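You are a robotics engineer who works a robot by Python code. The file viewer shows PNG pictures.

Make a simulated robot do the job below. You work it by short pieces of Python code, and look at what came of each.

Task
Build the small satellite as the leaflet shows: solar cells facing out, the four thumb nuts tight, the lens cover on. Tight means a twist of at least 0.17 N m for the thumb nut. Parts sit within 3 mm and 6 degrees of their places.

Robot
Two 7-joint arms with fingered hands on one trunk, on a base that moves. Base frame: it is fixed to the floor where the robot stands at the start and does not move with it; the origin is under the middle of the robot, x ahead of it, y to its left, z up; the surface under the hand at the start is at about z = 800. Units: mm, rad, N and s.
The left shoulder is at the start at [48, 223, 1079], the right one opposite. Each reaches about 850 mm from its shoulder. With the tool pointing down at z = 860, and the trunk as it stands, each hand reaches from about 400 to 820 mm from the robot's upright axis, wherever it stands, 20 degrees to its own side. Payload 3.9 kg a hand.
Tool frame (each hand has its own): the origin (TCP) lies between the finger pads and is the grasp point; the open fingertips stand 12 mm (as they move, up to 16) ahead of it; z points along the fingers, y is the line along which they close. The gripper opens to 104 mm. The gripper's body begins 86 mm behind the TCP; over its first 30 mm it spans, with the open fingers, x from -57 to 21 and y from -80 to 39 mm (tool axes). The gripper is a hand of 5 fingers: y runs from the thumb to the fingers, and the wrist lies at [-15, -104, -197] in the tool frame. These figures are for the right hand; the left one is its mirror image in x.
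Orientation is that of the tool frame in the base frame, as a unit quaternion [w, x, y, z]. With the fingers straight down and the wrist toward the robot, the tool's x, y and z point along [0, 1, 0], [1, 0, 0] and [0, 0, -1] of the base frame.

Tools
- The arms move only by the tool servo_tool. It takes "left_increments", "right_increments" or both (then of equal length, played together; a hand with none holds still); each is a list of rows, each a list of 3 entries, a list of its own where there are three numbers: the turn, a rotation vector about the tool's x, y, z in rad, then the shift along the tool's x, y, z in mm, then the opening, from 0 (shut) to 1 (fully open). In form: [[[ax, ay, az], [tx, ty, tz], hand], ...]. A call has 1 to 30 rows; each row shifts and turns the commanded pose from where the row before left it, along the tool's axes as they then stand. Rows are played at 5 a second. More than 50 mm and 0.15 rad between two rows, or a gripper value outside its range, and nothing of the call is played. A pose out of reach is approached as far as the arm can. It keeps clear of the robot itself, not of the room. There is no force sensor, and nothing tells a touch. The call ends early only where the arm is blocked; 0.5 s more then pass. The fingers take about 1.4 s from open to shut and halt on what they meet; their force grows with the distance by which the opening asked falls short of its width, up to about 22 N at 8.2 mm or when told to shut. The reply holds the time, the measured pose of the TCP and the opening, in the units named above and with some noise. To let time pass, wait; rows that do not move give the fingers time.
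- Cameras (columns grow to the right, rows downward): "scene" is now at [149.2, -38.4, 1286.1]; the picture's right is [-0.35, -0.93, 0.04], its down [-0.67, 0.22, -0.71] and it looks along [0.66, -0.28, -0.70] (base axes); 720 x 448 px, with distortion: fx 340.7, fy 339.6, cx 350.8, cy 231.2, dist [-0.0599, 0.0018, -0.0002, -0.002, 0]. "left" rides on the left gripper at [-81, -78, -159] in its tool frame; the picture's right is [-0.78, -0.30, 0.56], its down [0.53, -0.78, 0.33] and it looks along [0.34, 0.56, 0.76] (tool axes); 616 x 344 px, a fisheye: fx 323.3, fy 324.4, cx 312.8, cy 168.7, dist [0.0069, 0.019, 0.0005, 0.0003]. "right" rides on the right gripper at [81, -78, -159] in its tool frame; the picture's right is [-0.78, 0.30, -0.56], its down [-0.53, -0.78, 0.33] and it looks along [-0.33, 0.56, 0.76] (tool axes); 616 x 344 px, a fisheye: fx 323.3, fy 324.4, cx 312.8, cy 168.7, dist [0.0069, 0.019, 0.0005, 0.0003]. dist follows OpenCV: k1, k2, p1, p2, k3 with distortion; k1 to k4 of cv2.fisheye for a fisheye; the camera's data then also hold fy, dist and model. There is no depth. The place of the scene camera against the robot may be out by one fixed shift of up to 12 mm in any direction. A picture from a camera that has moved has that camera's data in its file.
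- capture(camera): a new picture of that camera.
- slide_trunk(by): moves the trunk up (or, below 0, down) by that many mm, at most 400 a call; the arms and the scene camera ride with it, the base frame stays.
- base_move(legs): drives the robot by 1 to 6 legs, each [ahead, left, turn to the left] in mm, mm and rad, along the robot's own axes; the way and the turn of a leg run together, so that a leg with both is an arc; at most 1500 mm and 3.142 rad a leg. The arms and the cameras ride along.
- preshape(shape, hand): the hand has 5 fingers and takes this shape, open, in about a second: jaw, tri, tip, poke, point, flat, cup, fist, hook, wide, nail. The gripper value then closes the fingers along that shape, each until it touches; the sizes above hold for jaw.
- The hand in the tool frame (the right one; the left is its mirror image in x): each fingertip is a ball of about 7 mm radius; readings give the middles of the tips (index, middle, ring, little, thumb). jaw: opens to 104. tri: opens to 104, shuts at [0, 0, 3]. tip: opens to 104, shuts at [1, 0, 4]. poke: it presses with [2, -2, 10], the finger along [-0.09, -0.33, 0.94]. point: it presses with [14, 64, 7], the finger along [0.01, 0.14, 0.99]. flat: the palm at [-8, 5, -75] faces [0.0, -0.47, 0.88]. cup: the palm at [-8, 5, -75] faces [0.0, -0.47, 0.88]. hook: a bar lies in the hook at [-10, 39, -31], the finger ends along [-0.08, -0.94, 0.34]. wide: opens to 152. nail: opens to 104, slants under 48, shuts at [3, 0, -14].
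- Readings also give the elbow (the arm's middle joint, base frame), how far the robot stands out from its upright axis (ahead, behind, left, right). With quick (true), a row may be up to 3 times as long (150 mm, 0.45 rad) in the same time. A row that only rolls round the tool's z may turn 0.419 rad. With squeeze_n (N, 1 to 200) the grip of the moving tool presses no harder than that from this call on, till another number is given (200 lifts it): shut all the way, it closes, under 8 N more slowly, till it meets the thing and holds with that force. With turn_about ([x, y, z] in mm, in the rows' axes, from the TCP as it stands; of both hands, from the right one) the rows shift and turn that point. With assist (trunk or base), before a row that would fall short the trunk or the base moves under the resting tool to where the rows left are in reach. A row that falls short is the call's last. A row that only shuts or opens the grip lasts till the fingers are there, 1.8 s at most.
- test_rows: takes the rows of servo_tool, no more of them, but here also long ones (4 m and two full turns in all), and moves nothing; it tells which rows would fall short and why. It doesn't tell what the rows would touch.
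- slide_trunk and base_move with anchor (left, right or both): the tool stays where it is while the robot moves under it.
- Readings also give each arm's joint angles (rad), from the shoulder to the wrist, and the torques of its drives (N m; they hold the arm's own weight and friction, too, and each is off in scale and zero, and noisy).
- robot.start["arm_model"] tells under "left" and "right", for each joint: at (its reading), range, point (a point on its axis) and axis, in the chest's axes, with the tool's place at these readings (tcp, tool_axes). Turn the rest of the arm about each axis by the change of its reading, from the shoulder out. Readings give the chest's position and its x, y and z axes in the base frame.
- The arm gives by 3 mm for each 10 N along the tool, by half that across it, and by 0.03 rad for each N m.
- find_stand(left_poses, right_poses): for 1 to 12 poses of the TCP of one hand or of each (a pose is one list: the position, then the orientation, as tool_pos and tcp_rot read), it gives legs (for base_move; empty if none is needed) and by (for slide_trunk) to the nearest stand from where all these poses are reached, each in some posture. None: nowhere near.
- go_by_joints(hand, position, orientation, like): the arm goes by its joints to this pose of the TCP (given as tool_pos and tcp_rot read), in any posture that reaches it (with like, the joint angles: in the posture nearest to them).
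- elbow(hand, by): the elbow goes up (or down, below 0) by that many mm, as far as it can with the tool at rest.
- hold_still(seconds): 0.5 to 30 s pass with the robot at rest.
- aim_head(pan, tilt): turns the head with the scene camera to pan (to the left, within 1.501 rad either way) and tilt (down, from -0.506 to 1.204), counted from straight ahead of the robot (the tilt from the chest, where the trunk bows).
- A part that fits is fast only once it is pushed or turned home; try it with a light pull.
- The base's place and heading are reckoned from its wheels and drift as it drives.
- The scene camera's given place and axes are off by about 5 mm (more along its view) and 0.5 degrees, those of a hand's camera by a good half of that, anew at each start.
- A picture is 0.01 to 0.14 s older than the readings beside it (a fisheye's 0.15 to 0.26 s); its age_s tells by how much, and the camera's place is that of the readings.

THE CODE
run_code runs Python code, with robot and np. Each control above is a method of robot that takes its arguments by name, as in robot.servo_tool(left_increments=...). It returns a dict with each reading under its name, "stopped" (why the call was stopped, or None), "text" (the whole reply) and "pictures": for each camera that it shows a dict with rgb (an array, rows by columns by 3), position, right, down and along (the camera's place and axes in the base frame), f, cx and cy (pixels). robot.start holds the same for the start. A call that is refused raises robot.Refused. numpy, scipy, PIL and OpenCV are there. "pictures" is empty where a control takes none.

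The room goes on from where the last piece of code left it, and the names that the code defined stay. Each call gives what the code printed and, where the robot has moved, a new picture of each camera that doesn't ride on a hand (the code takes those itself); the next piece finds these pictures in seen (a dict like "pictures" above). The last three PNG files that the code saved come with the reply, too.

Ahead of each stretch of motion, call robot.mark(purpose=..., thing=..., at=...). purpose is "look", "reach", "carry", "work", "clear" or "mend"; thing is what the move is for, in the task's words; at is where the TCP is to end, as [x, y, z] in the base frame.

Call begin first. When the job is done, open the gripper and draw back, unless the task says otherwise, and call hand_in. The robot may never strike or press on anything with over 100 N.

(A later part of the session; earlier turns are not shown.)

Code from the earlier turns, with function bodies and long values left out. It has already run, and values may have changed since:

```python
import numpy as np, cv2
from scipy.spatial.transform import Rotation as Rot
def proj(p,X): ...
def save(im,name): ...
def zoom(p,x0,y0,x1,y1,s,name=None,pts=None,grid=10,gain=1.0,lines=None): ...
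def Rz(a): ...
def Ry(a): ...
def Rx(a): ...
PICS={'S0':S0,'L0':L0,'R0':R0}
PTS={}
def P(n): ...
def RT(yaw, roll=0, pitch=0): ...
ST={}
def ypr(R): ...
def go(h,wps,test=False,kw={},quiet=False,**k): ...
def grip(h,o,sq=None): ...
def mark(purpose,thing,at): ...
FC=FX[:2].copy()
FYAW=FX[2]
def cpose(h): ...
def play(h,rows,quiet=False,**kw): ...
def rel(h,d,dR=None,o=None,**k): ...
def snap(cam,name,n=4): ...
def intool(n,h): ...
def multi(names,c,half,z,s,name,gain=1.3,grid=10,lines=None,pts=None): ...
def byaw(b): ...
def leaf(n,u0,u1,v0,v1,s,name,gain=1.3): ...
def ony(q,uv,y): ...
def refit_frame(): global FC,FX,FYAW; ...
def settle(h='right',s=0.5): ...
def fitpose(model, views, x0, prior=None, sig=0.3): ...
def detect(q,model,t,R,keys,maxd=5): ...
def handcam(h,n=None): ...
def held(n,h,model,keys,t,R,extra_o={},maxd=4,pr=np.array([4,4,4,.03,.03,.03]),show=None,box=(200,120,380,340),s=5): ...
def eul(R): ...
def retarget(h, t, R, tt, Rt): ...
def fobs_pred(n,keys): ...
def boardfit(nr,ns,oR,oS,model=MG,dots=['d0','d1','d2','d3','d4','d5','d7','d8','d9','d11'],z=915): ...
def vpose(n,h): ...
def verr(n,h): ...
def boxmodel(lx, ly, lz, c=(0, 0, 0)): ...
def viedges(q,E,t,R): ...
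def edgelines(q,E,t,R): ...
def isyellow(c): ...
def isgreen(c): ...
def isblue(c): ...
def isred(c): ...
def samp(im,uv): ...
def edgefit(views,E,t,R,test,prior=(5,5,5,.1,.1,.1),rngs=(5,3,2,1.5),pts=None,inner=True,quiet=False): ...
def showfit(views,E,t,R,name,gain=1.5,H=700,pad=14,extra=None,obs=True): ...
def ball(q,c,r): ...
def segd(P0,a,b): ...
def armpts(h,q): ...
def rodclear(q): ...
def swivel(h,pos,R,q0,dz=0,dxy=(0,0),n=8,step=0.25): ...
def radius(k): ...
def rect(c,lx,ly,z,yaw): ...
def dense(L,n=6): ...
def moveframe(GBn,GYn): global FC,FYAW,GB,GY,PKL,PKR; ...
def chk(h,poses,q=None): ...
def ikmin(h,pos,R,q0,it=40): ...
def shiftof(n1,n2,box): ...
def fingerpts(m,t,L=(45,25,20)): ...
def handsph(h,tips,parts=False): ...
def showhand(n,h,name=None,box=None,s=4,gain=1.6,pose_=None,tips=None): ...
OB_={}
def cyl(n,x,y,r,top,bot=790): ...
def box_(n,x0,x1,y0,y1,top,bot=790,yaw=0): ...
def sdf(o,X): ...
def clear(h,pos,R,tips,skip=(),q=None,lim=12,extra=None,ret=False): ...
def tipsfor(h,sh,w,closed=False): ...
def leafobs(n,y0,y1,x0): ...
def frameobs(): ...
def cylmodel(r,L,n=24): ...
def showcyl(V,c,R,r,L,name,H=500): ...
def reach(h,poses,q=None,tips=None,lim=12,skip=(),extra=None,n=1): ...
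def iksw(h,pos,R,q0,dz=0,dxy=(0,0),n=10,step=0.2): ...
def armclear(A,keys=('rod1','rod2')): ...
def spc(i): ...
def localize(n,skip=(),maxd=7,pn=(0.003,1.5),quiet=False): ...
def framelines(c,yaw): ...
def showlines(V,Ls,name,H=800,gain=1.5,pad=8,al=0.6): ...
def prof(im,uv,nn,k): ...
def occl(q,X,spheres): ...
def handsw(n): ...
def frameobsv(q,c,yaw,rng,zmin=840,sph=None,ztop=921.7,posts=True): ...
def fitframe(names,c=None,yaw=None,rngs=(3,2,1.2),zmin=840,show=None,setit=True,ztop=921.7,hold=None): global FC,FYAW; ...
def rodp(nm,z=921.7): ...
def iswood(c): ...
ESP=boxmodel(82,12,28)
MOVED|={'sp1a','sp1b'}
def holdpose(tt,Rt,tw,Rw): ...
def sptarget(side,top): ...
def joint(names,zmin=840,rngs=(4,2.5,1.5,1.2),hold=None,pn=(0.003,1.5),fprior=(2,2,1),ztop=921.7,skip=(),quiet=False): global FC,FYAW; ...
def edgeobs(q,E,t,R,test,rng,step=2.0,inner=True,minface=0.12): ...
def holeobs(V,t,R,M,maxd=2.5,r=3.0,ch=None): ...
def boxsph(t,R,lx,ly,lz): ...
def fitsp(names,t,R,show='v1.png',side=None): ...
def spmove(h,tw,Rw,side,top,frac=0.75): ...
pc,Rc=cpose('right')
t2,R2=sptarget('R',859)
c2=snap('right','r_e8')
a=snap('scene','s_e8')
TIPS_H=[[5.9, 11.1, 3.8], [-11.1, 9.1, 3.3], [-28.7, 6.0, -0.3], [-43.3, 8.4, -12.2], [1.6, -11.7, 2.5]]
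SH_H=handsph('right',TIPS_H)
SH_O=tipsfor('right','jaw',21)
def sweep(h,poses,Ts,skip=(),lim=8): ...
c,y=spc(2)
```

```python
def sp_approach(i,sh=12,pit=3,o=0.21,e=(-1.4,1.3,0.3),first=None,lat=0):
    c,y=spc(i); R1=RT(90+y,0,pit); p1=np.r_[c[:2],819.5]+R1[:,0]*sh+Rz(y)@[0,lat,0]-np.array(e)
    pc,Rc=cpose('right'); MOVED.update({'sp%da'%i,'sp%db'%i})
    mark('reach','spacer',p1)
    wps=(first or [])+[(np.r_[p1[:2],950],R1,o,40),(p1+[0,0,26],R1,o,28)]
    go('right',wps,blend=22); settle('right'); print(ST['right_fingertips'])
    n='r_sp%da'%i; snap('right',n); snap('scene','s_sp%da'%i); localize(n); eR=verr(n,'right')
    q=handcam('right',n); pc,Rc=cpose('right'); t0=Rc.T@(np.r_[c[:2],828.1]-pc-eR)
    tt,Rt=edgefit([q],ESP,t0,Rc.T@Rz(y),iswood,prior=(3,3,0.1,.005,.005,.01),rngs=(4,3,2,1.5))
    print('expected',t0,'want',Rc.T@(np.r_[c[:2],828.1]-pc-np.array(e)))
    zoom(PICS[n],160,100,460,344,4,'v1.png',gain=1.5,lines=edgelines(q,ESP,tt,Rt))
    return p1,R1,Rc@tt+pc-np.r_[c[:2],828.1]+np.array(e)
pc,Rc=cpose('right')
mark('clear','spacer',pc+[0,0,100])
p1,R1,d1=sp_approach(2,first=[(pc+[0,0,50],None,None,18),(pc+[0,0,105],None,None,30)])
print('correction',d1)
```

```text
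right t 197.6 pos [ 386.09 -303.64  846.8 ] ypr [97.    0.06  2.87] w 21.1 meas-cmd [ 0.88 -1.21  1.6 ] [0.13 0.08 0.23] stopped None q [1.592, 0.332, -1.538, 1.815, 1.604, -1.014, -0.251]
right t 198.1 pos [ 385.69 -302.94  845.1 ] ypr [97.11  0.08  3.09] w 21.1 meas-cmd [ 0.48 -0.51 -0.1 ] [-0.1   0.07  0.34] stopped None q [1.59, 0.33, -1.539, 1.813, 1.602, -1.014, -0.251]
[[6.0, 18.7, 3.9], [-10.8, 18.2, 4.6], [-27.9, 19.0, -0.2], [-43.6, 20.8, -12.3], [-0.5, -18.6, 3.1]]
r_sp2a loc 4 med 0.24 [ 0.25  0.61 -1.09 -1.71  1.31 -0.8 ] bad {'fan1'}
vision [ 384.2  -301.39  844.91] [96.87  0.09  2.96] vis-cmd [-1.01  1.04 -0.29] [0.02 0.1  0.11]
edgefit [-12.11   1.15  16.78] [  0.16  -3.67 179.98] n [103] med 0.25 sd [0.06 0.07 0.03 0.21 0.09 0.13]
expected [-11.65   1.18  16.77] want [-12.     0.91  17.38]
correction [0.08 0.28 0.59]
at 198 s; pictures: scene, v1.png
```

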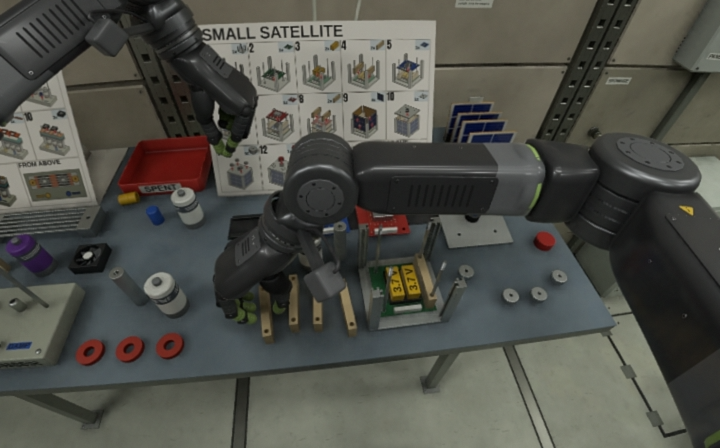

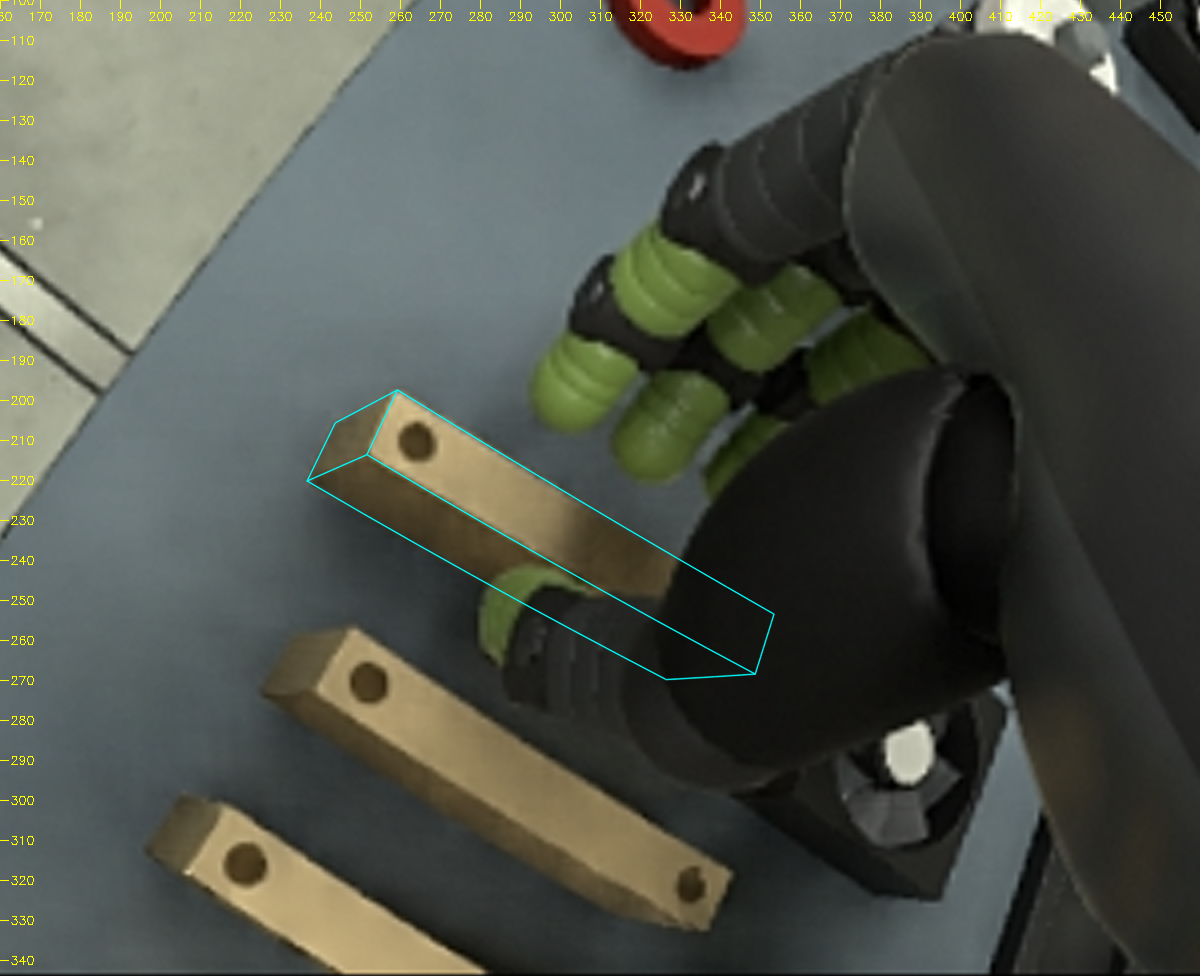

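```python
def sp_grasp(i,p1,R1,side,cmd=0.05,sq=10,sh=12,pit=3,dz=32):
    go('right',[(p1,R1,None,10)],quiet=True)
    grip('right',cmd,sq)
    mark('carry','spacer',sptarget(side,860)[0])
    rel('right',(0,0,dz),v=12,quiet=True); settle('right'); print(ST['right_fingertips'])
    n='r_sp%db'%i; snap('right',n); q=handcam('right',n); OB_.pop('sp%d'%i,None); best=None
    for yw in (2,6,10):
        Rt_=Rx(-pit)@Rz(yw)@Ry(180); tt_=Rx(-pit)@np.array([-sh,-sh*np.sin(np.radians(yw))-1.5,-8.8])
        t_,R_=edgefit([q],ESP,tt_,Rt_,iswood,prior=(3,2,0.3,.05,.05,.1),rngs=(6,4,2,1.5),quiet=True); k=len(edgefit.OB[0][1])
        if best is None or k>best[0]: best=(k,t_,R_)
    tt,Rt=edgefit([q],ESP,best[1],best[2],iswood,prior=(3,2,0.3,.05,.05,.1),rngs=(2,1.5))
    showfit([q],ESP,tt,Rt,'v1.png',gain=1.5,pad=30)
    return tt,Rt
tt,Rt=sp_grasp(2,p1+d1*[1,1,0],R1,'L')
print(sweep('right',[holdpose(tt,Rt,*sptarget('L',top)) for top in (858,875,895,915)],[handsph('right',ST['right_fingertips']),SH_O]),ypr(holdpose(tt,Rt,*sptarget('L',900))[1]))
```

```text
right t 200.7 pos [ 384.29 -302.14  821.6 ] ypr [97.11  0.08  3.09] w 8.6 meas-cmd [-1.    0.01  2.4 ] [-0.1   0.07  0.34] stopped None q [1.546, 0.328, -1.566, 1.806, 1.557, -0.984, -0.26]
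[[6.1, 12.4, 4.0], [-10.5, 10.1, 3.5], [-26.8, 8.1, 1.7], [-41.9, 7.5, -12.2], [1.8, -10.4, 3.2]]
right t 202.6 pos [ 385.49 -302.14  851.7 ] ypr [96.88  0.07  3.1 ] w 9.2 meas-cmd [0.2  0.01 0.5 ] [-0.1   0.06  0.12] stopped None q [1.592, 0.328, -1.52, 1.815, 1.606, -1.031, -0.246]
[[6.1, 12.4, 4.0], [-10.6, 10.2, 2.8], [-27.0, 8.5, 0.6], [-41.9, 7.5, -12.2], [-0.3, -11.8, 2.6]]
edgefit [-12.67  -6.58  -8.64] [   9.81    0.45 -172.94] n [84] med 0.26 sd [0.07 0.12 0.1  0.2  0.28 0.2 ]
{'postNL': (3.2, 'index'), 'batt': (2.4, 'thumbtip')} [100.43  -7.03   0.76]
at 203 s; pictures: scene, v1.png
```

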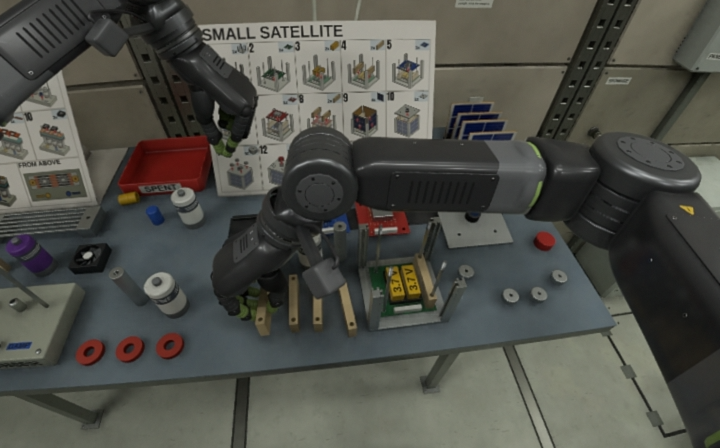

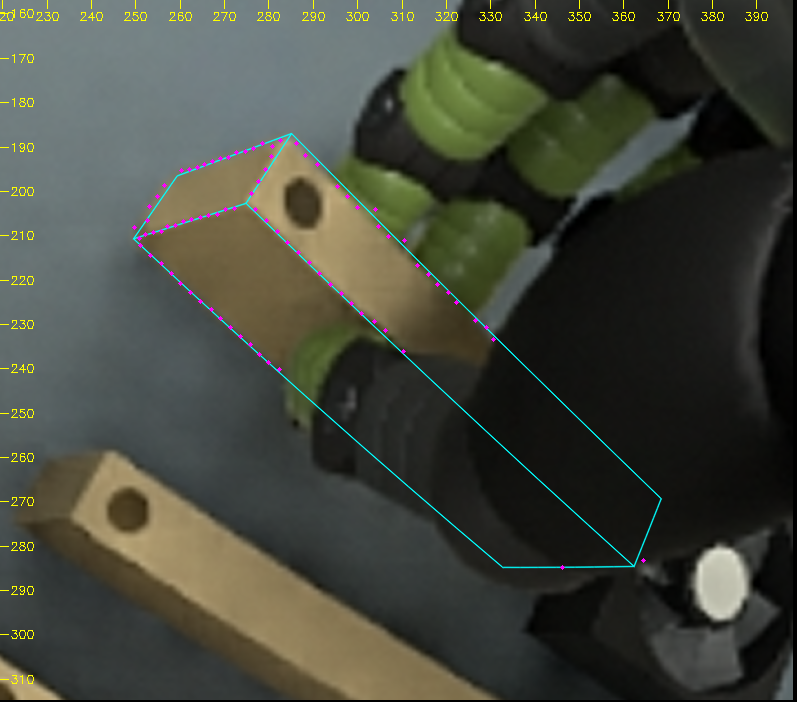

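```python
def sp_carry(tt,Rt,side,tag,top=958,e=(-1.6,1.3,-1.2),h='right'):
    pc,Rc=cpose(h); t2,R2=sptarget(side,top)
    p_,R_=holdpose(tt,Rt,t2,R2); p_=p_-np.array(e)
    go(h,[(np.r_[pc[:2],p_[2]+14],None,None,30),(p_+[0,0,12],R_,None,35),(p_,R_,None,10)],blend=25); settle(h)
    return sp_look(side,tag,top,h)
def sp_look(side,tag,top,h='right',zmin=840,show='v1.png'):
    print(ST[h+'_fingertips']); t2,R2=sptarget(side,top)
    ns=[h[0]+'_'+tag,'s_'+tag]; snap(h,ns[0]); snap('scene',ns[1])
    joint(ns,hold=boxsph(t2,R2,82,12,28),zmin=zmin); verr(ns[0],h)
    tw,Rw=fitsp(ns,t2,R2,side=side,show=show)
    pv,Rv=vpose(ns[0],h); print('in tool',Rv.T@(tw-pv),eul(Rv.T@Rw)); return tw,Rw
Rt_m=Rot.from_euler('ZXY',[9.8,0,-175.5],degrees=True).as_matrix()
tw,Rw=sp_carry(np.array([-12.6,-5.5,-8.6]),Rt_m,'L','f1')
```

```text
right t 205.7 pos [ 405.2  -465.54  950.  ] ypr [100.37  -4.41   0.86] w 9.3 meas-cmd [-0.17  1.58  0.42] [-0.1   0.01 -0.01] stopped None q [1.651, 0.799, -1.265, 1.974, 1.927, -1.262, -0.607]
right t 206.2 pos [ 405.2  -465.64  950.1 ] ypr [100.37  -4.41   0.86] w 8.1 meas-cmd [-0.17  1.48  0.52] [-0.1   0.01 -0.01] stopped None q [1.651, 0.799, -1.265, 1.974, 1.925, -1.262, -0.607]
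[[5.9, 11.7, 4.1], [-10.6, 10.2, 2.8], [-27.0, 8.5, 0.6], [-41.9, 7.5, -12.2], [0.0, -12.2, 2.9]]
frame [ 416.7  -503.13    0.55] [('r_f1', 159, 6, [0.8, -2.9, -0.0, -0.5, 2.0, -1.6]), ('s_f1', 193, 20, [-0.5, 1.2, 0.0, 0.7, 0.3, 0.2])]
vision [ 403.46 -465.43  949.15] [100.29  -4.49   0.83] vis-cmd [-1.9   1.7  -0.43] [-0.05 -0.07 -0.1 ]
edgefit [ 417.08 -466.82  954.52] [ 3.37 -1.31  3.7 ] n [61, 80] med 0.19 sd [0.06 0.08 0.14 0.21 0.22 0.14]
holes [('r_f1', [[0.07, 0.7]]), ('s_f1', [[0.01, 0.18]])]
F bottom hole-rod [-1.18  3.19  2.69] top [0.59 3.93]
N bottom hole-rod [-0.93 -0.04  7.08] top [0.83 0.7 ]
in tool [-13.53  -3.86  -4.27] [   6.79    1.02 -171.74]
at 206 s; pictures: scene, v1.png
```

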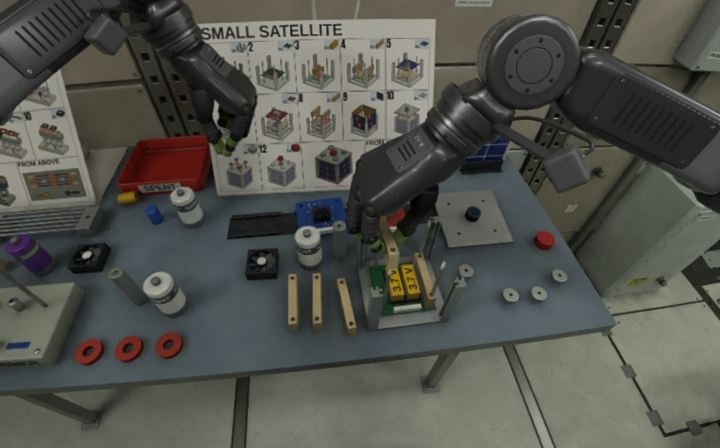

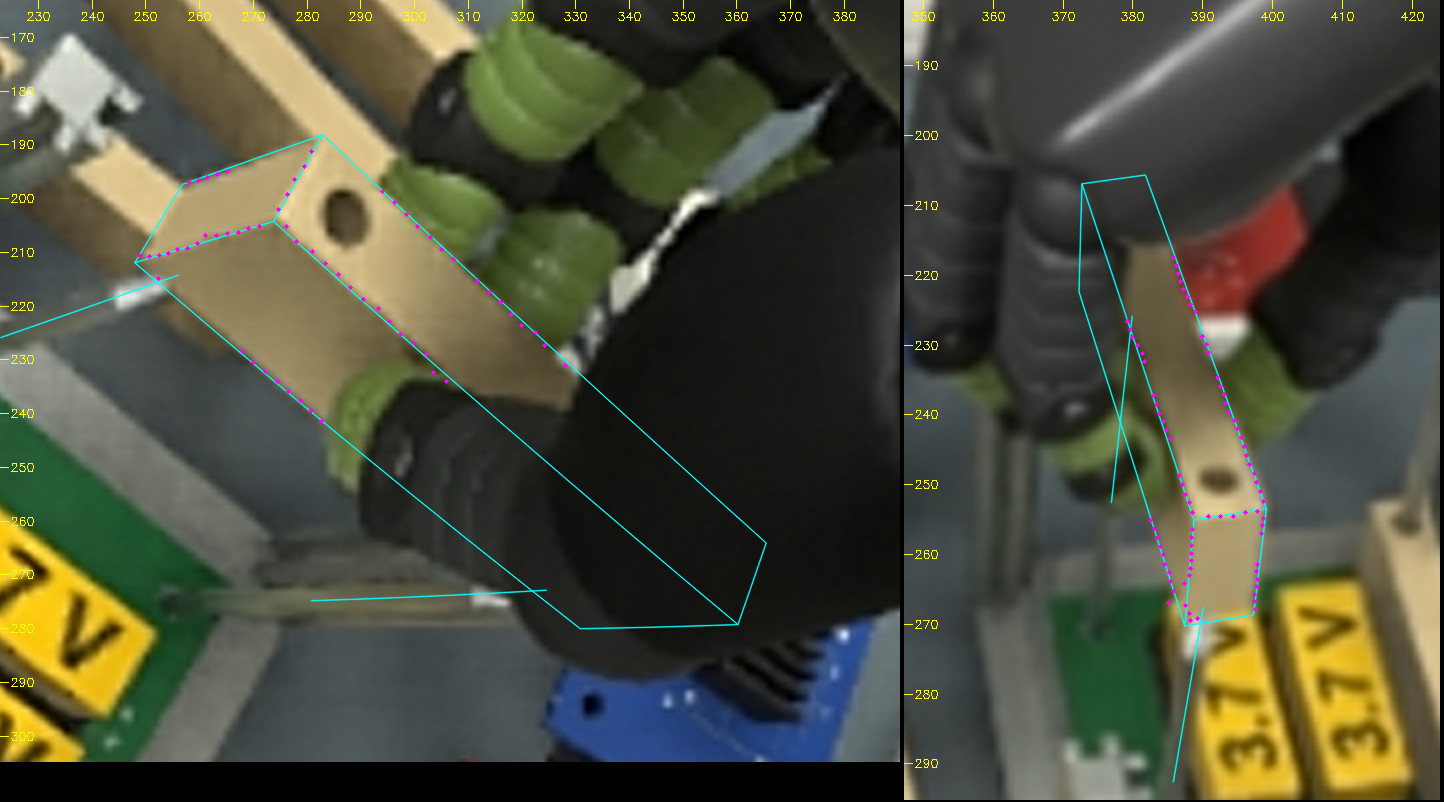

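```python
pv,Rv=vpose('r_f1','right'); tt,Rt=Rv.T@(tw-pv),Rv.T@Rw
for top in (858,875,895,915): print(top,sweep('right',[holdpose(tt,Rt,*sptarget('L',top))],[handsph('right',ST['right_fingertips']),SH_O]))
print(ypr(holdpose(tt,Rt,*sptarget('L',900))[1]))
showlines([P('r_f1'),P('s_f1')],framelines(FC,FYAW),'v2.png',H=900)
```

```text
858 {'postNL': (3.1, 'index'), 'batt': (6.1, 'thumbtip'), 'rodFL': (7.6, 'littletip')}
875 {'postNL': (7.2, 'index'), 'rodFL': (7.6, 'littletip')}
895 {'rodFL': (7.6, 'littletip')}
915 {}
[97.42 -8.32 -0.03]
at 206 s; pictures: v2.png
```

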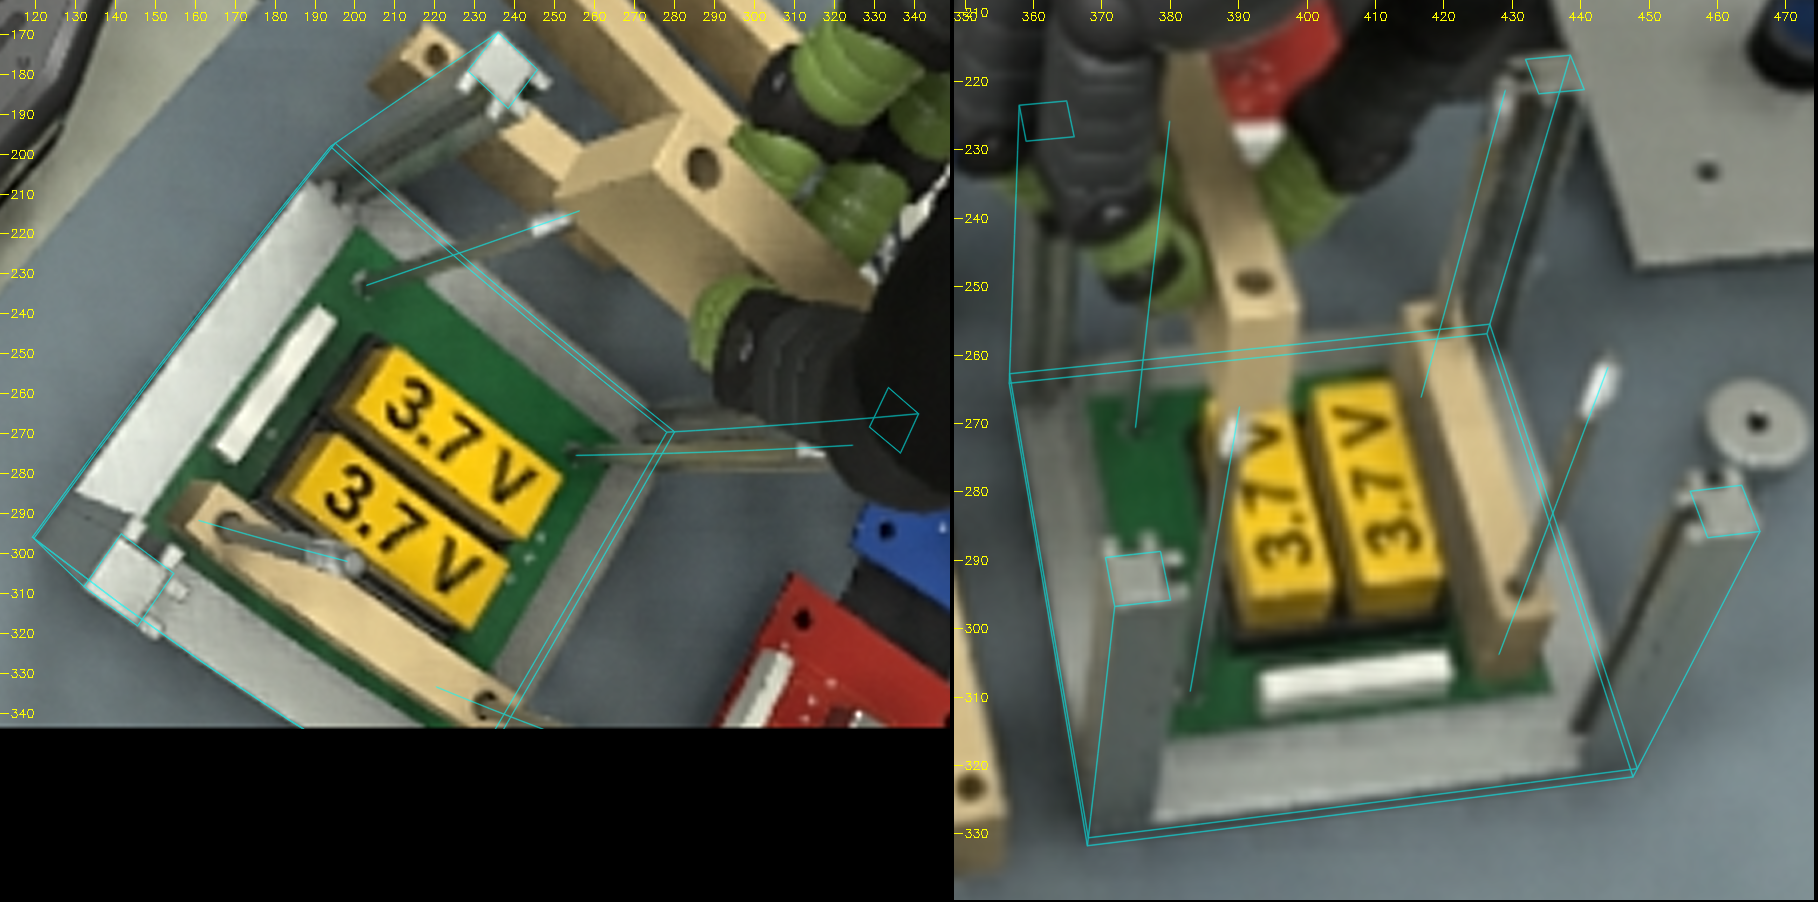

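```python
pa,Ra=spmove('right',tw,Rw,'L',952.5,frac=0.9)
go('right',[(pa,Ra,None,5)]); settle('right')
tw,Rw=sp_look('L','f2',952.5)
```

```text
right t 207.1 pos [ 405.   -469.44  947.9 ] ypr [97.68 -7.73 -0.4 ] w 8.9 meas-cmd [-0.14 -0.69  1.  ] [ 0.38  0.2  -0.06] stopped None q [1.634, 0.848, -1.258, 2.042, 1.866, -1.194, -0.572]
right t 207.6 pos [ 404.9  -469.44  947.9 ] ypr [97.68 -7.73 -0.4 ] w 8.9 meas-cmd [-0.24 -0.69  1.  ] [ 0.38  0.2  -0.06] stopped None q [1.634, 0.848, -1.258, 2.042, 1.866, -1.194, -0.572]
[[5.9, 11.7, 4.1], [-11.9, 10.4, 4.4], [-27.0, 8.5, 0.6], [-41.9, 7.5, -12.2], [0.0, -12.2, 2.9]]
frame [ 416.74 -503.14    0.47] [('r_f2', 151, 8, [2.4, -1.9, -2.9, -1.4, 2.4, -1.1]), ('s_f2', 196, 20, [-0.5, 1.1, -0.0, 0.6, 0.3, 0.1])]
vision [ 403.7  -467.16  946.23] [97.62 -7.94 -0.57] vis-cmd [-1.44  1.59 -0.67] [ 0.58  0.02 -0.1 ]
edgefit [ 417.33 -469.28  952.48] [1.71 2.19 0.15] n [64, 76] med 0.17 sd [0.07 0.08 0.13 0.17 0.22 0.15]
holes [('r_f2', [[0.41, 0.19]]), ('s_f2', [[0.17, 0.25]])]
F bottom hole-rod [0.75 1.66 2.71] top [0.86 0.59]
N bottom hole-rod [0.78 0.19 2.88] top [ 0.88 -0.88]
in tool [-13.97  -3.87  -4.4 ] [   6.16   -0.78 -172.02]
at 208 s; pictures: scene, v1.png
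```

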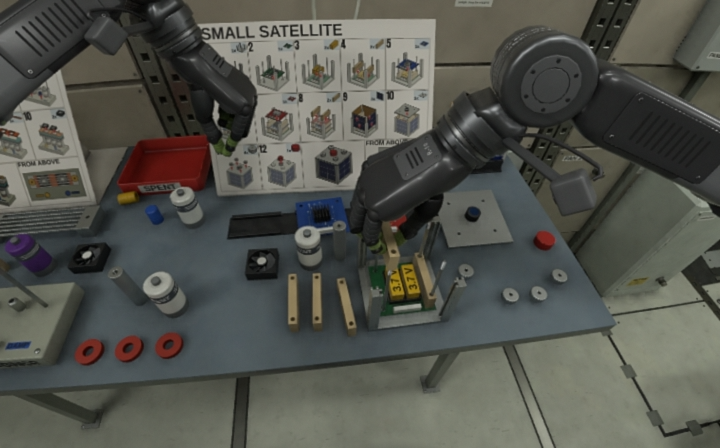

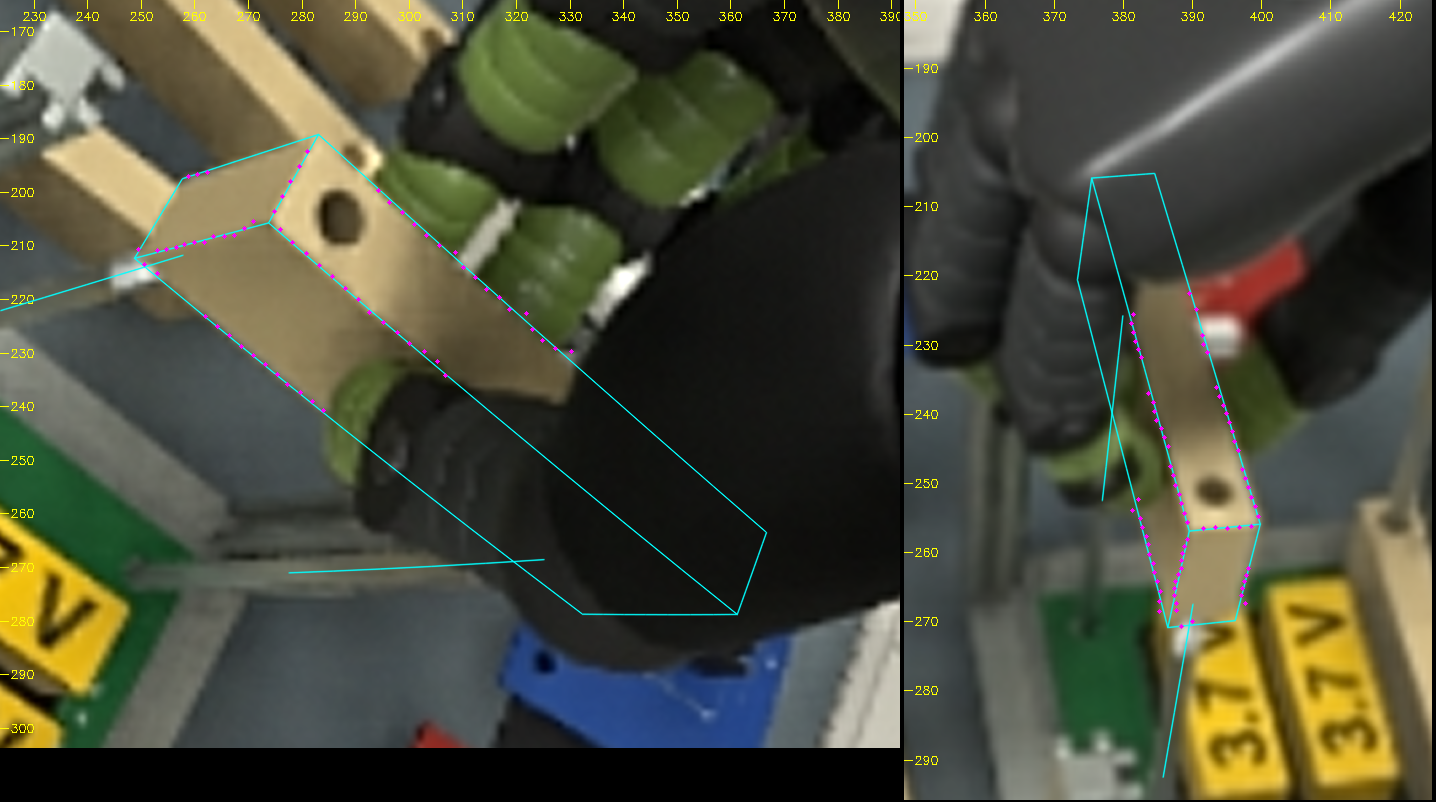

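```python
pa,Ra=spmove('right',tw,Rw,'L',951.2,frac=0.7)
pa=pa+[0,0.2,0]
go('right',[(pa,Ra,None,3),(pa+[0,0,-11],None,None,3)],blend=0.3); settle('right')
tw,Rw=sp_look('L','f3',940)
```

```text
right t 209.1 pos [ 402.7  -468.54  934.8 ] ypr [96.99 -7.61  1.39] w 8.9 meas-cmd [-1.62  0.15  0.23] [ 0.14  0.22 -0.13] stopped None q [1.656, 0.845, -1.309, 2.061, 1.829, -1.176, -0.536]
right t 209.6 pos [ 402.6  -468.54  934.9 ] ypr [96.99 -7.61  1.39] w 8.9 meas-cmd [-1.72  0.15  0.33] [ 0.14  0.22 -0.13] stopped None q [1.656, 0.845, -1.309, 2.061, 1.829, -1.176, -0.536]
[[5.9, 11.7, 4.1], [-11.9, 10.4, 4.4], [-27.0, 8.5, 0.6], [-41.9, 7.5, -12.2], [0.0, -12.2, 2.9]]
frame [ 416.7  -503.24    0.58] [('r_f3', 142, 5, [4.3, -3.3, -2.3, -0.2, 1.0, -1.7]), ('s_f3', 162, 20, [-0.0, 1.0, -0.2, 0.6, 0.0, 0.1])]
vision [ 401.99 -467.3   933.93] [96.96 -7.76  1.21] vis-cmd [-2.33  1.39 -0.65] [ 0.33  0.09 -0.14]
edgefit [ 416.12 -469.32  939.83] [ 1.23  0.92 -0.06] n [63, 68] med 0.17 sd [0.08 0.08 0.15 0.17 0.28 0.15]
holes [('r_f3', [[0.31, 0.5]]), ('s_f3', [[0.05, 0.17]])]
F bottom hole-rod [-0.22  0.76 -9.83] top [-0.24  0.31]
N bottom hole-rod [-0.21 -0.01 -9.9 ] top [-0.23 -0.46]
in tool [-14.45  -3.8   -3.91] [   5.8    -1.35 -172.22]
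at 210 s; pictures: scene, v1.png
```

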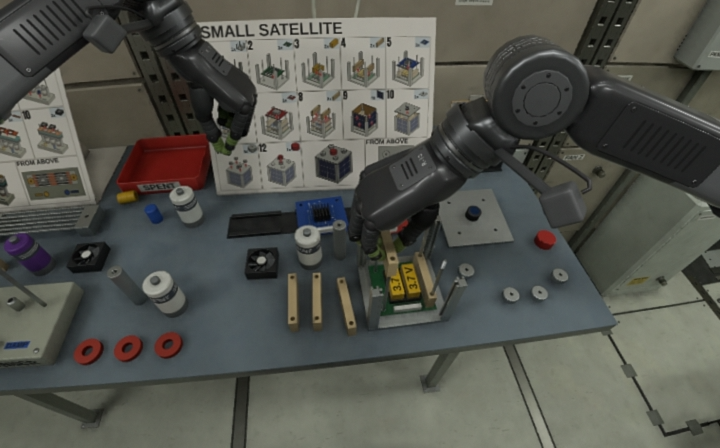

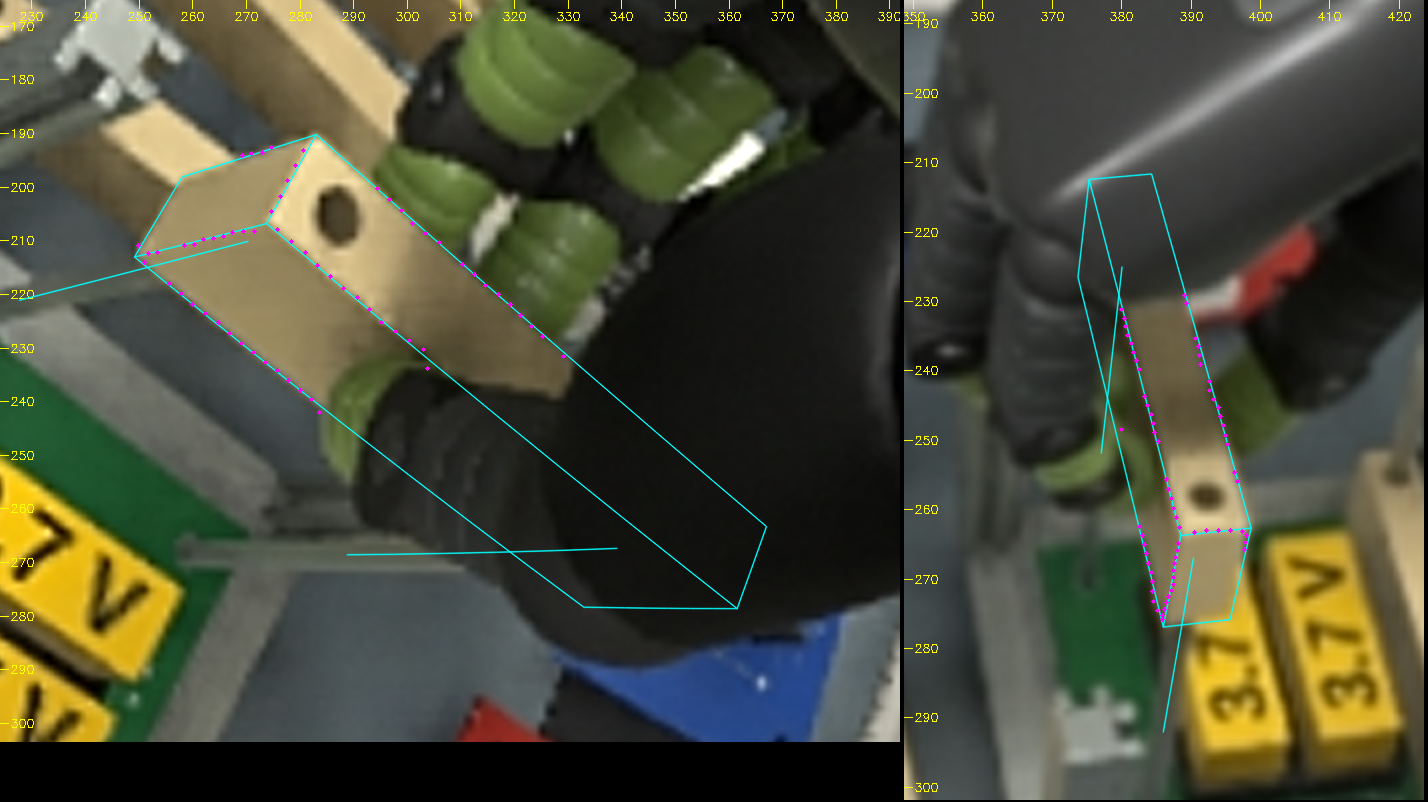

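```python
pc,Rc=cpose('right')
go('right',[(pc+[0.3,-0.3,-15],None,None,6),(pc+[0.5,-1.2,-77],None,None,10)],blend=5); settle('right')
print(ST['right_fingertips'])
c2=snap('right','r_f4'); a=snap('scene','s_f4')
joint(['r_f4','s_f4']); verr('r_f4','right')
save(np.hstack([zoom(c2,200,130,400,330,4,gain=1.7),zoom(a,340,220,460,340,800/120+1e-3,gain=1.5)[:800]]),'v1.png')
```

```text
right t 212.4 pos [ 404.7  -470.54  858.2 ] ypr [96.99 -7.84  1.4 ] w 9.3 meas-cmd [-0.12 -0.65  0.63] [ 0.16 -0.01 -0.13] stopped None q [1.496, 0.862, -1.381, 2.077, 1.669, -1.061, -0.588]
right t 212.9 pos [ 404.7  -470.54  858.2 ] ypr [96.99 -7.84  1.4 ] w 9.3 meas-cmd [-0.12 -0.65  0.63] [ 0.16 -0.01 -0.13] stopped None q [1.496, 0.862, -1.381, 2.077, 1.669, -1.061, -0.588]
[[5.9, 11.7, 4.1], [-11.3, 9.7, 3.9], [-27.0, 8.5, 0.6], [-41.9, 7.5, -12.2], [0.0, -12.2, 2.9]]
frame [ 416.54 -503.15    0.61] [('r_f4', 114, 5, [4.2, -3.3, -2.7, -1.8, 3.1, -1.3]), ('s_f4', 118, 19, [-0.5, 0.4, -0.6, 0.3, 0.4, 0.1])]
vision [ 402.84 -467.84  857.07] [96.89 -8.04  1.4 ] vis-cmd [-1.98  2.06 -0.5 ] [ 0.18 -0.21 -0.23]
at 213 s; pictures: scene, v1.png
```

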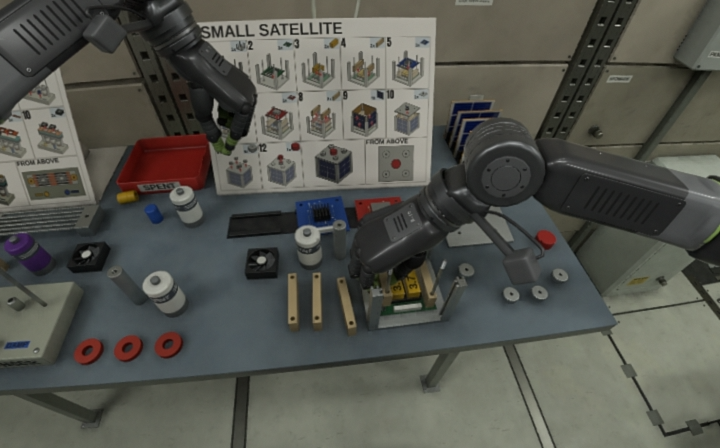

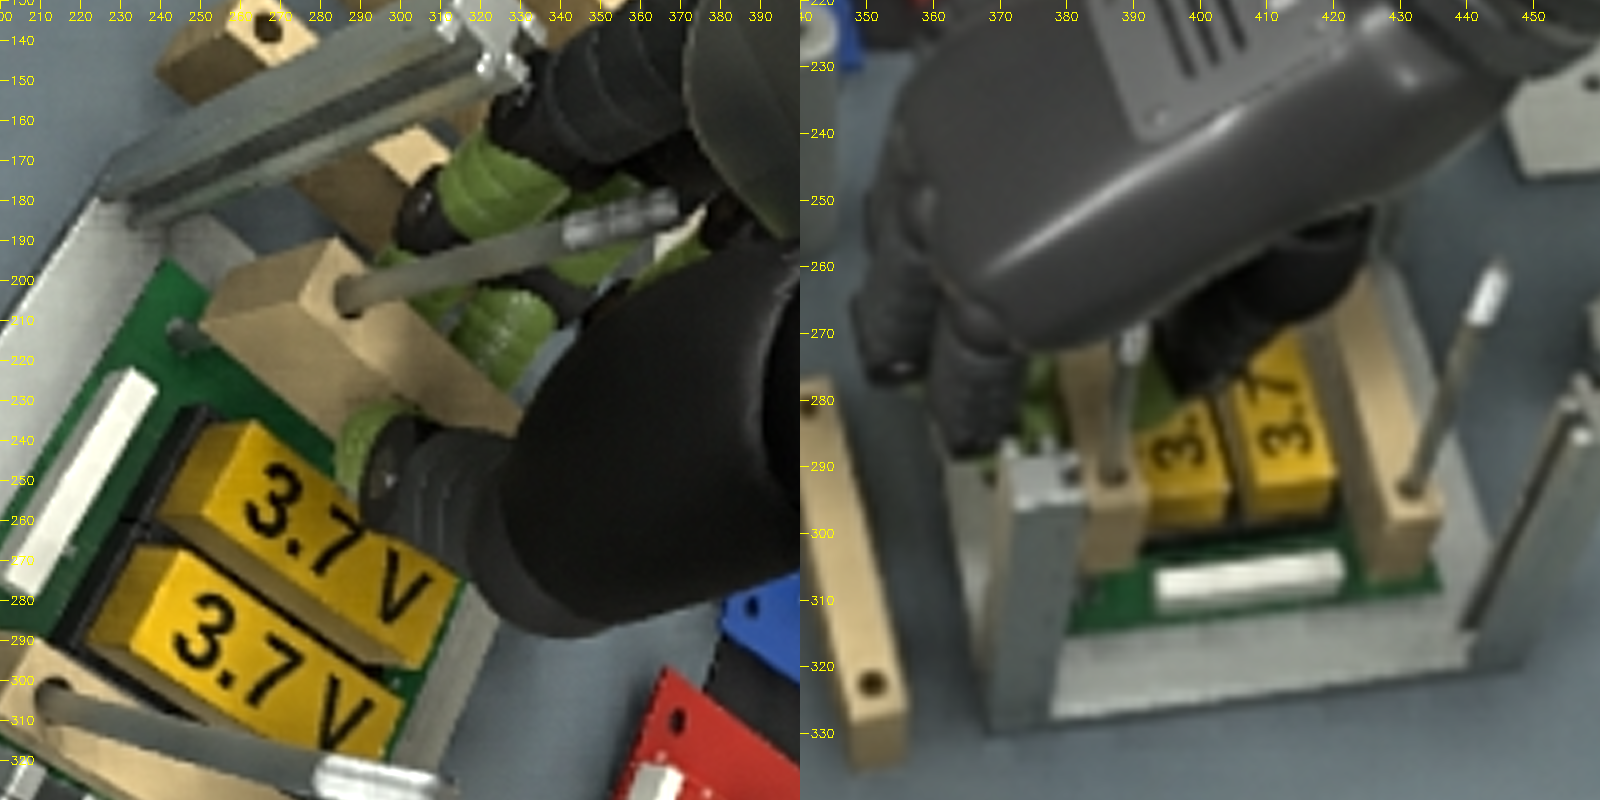

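```python
play('right',[[[0,0,0],[0,0,0],0.13],[[0,0,0],[0,0,0],0.19]])
print(ST['right_fingertips'])
c2=snap('right','r_f5'); a=snap('scene','s_f5')
save(np.hstack([zoom(c2,200,130,400,330,4,gain=1.7),zoom(a,340,220,460,340,800/120+1e-3,gain=1.5)[:800]]),'v1.png')
print({k:PTS[k] for k in PTS if k[0] in 'brt' and k[1] in 'FN'})
def bc(p): 
    X=np.array([PTS[p+k] for k in('FL','FR','NL','NR')]); d=(X[0]+X[1]-X[2]-X[3])/2; e=(X[0]+X[2]-X[1]-X[3])/2
    return X.mean(0),np.degrees(np.arctan2(d[1]-e[0],d[0]+e[1]))
CB,YB=bc('b'); CRD,YR=bc('r'); print(CB,YB,CRD,YR)
def crops(names,c,half,name,H=480,lines=None,gain=1.5):
    ims=[]
    for n in names:
        q=P(n); B=np.array([[sx*half,sy*half,z] for sx in(-1,1) for sy in(-1,1) for z in(0,half*0.4)])+c; A=proj(q,B); lo=A.min(0); hi=A.max(0); s_=min(H/(hi[1]-lo[1]),H*1.2/(hi[0]-lo[0]))
        im=zoom(q,*lo,*hi,s_,gain=gain,lines=[proj(q,l) for l in lines] if lines else None); ims.append(np.pad(im,((0,H+2-im.shape[0]),(0,4),(0,0))))
    if name: save(np.hstack(ims),name)
    return np.hstack(ims)
crops(['l_e0','l_c6','s_e0'],CB,45,'v2.png',H=520,gain=2)
crops(['l_e0','l_c9','r_f1'],CRD,45,'v3.png',H=520)
```

```text
right t 214.5 pos [ 404.7  -470.84  858.2 ] ypr [96.99 -7.84  1.4 ] w 18.8 meas-cmd [-0.12 -0.95  0.63] [ 0.16 -0.01 -0.13] stopped None q [1.496, 0.862, -1.381, 2.077, 1.67, -1.061, -0.588]
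[[6.0, 17.4, 4.1], [-10.8, 16.6, 3.5], [-28.1, 16.4, -0.5], [-42.2, 18.7, -12.1], [-0.4, -17.2, 3.4]]
{'bFL': array([ 612.96, -355.71,  810.34]), 'bFR': array([ 617.78, -423.44,  810.39]), 'bNL': array([ 545.06, -360.65,  810.34]), 'bNR': array([ 550.03, -428.33,  810.34]), 'rFL': array([ 604.91, -466.14,  810.41]), 'rFR': array([ 604.58, -534.25,  810.4 ]), 'rNR': array([ 536.64, -533.94,  810.37]), 'tFL': array([ 582.4 , -630.02,  816.37]), 'tFR': array([ 582.37, -697.97,  816.35]), 'tNL': array([ 514.95, -630.06,  807.9 ]), 'tNR': array([ 514.91, -698.04,  807.71])}
Traceback (most recent call last):
  File "code118", line 9, in <module>
    CB,YB=bc('b'); CRD,YR=bc('r'); print(CB,YB,CRD,YR)
                          ~~^^^^^
  File "code118", line 7, in bc
    X=np.array([PTS[p+k] for k in('FL','FR','NL','NR')]); d=(X[0]+X[1]-X[2]-X[3])/2; e=(X[0]+X[2]-X[1]-X[3])/2
                ~~~^^^^^
KeyError: 'rNL'
at 215 s; pictures: scene, v1.png
```

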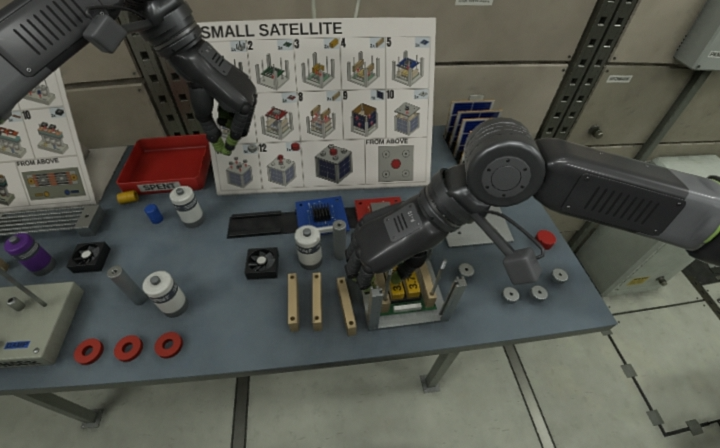

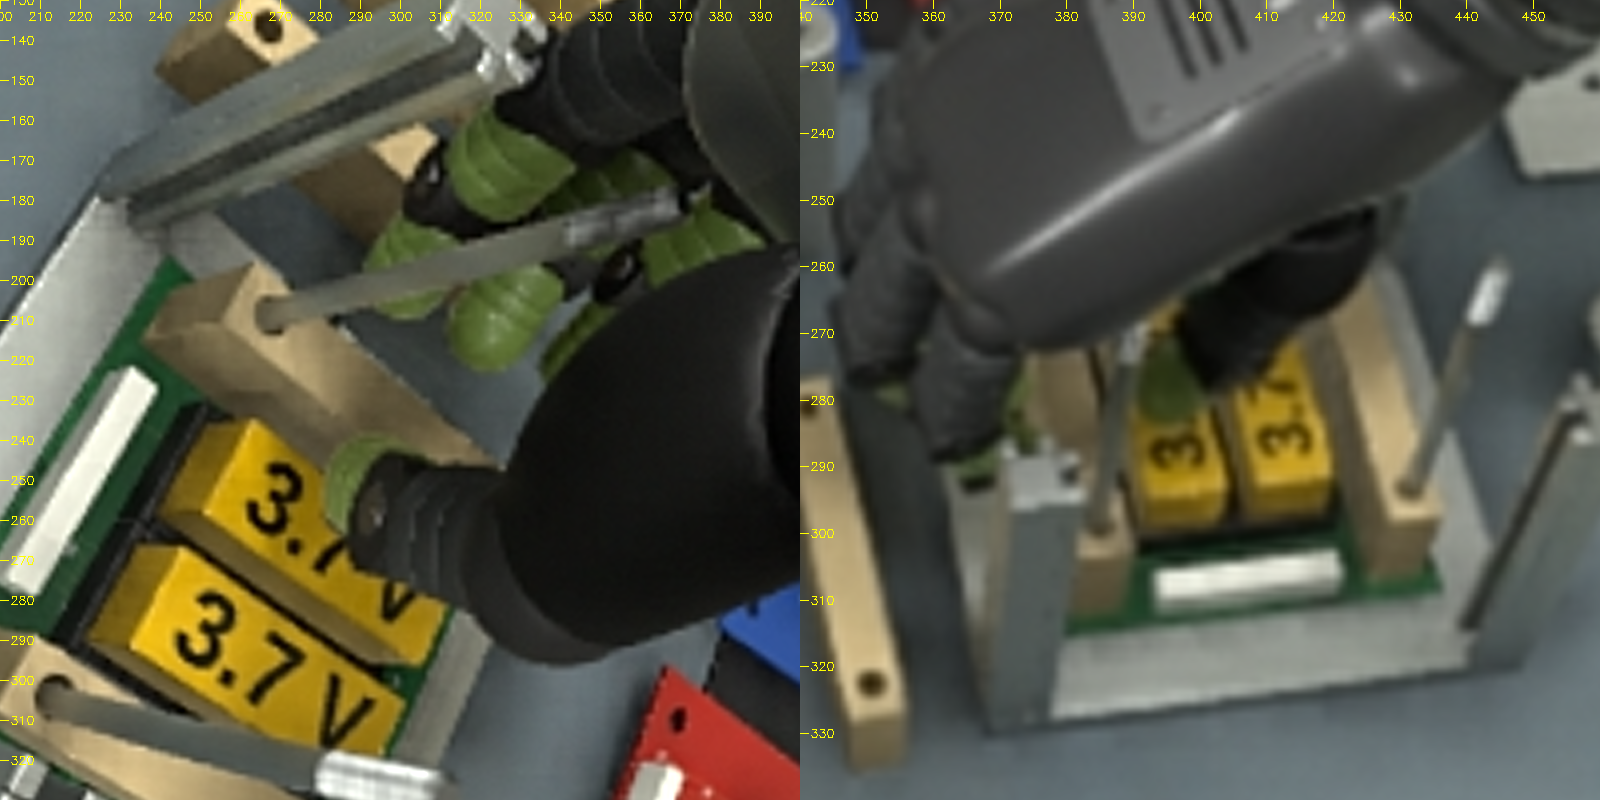

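```python
CB=(PTS['bFL']+PTS['bFR']+PTS['bNL']+PTS['bNR'])/4; YB=4.12
CRD=(PTS['rFL']+PTS['rNR'])/2; YR=-0.27; print(CB,CRD)
def crops(names,c,half,name,H=480,lines=None,gain=1.5):
    ims=[]
    for n in names:
        q=P(n); B=np.array([[sx*half,sy*half,z] for sx in(-1,1) for sy in(-1,1) for z in(0,half*0.4)])+c; A=proj(q,B); lo=A.min(0); hi=A.max(0); s_=min(H/(hi[1]-lo[1]),H*1.2/(hi[0]-lo[0]))
        im=zoom(q,*lo,*hi,s_,gain=gain,lines=[proj(q,l) for l in lines] if lines else None); ims.append(np.pad(im,((0,H+2-im.shape[0]),(0,4),(0,0))))
    if name: save(np.hstack(ims),name)
    return np.hstack(ims)
def boxlines(c,R,lx,ly,lz):
    return [np.linspace(e[0],e[1],4)@R.T+c for e in boxmodel(lx,ly,lz)]
crops(['l_e0','l_c6','s_e0'],CB,32,'v2.png',H=520,gain=2.5,lines=boxlines(CB+[0,0,12],Rz(YB),28,28,12))
crops(['l_e0','l_c9','r_e4'],CRD,32,'v3.png',H=520,lines=boxlines(CRD+[0,0,8],Rz(YR),34,34,8))
```

```text
[ 581.46 -392.03  810.35] [ 570.78 -500.04  810.39]
at 215 s; pictures: v2.png, v3.png
```

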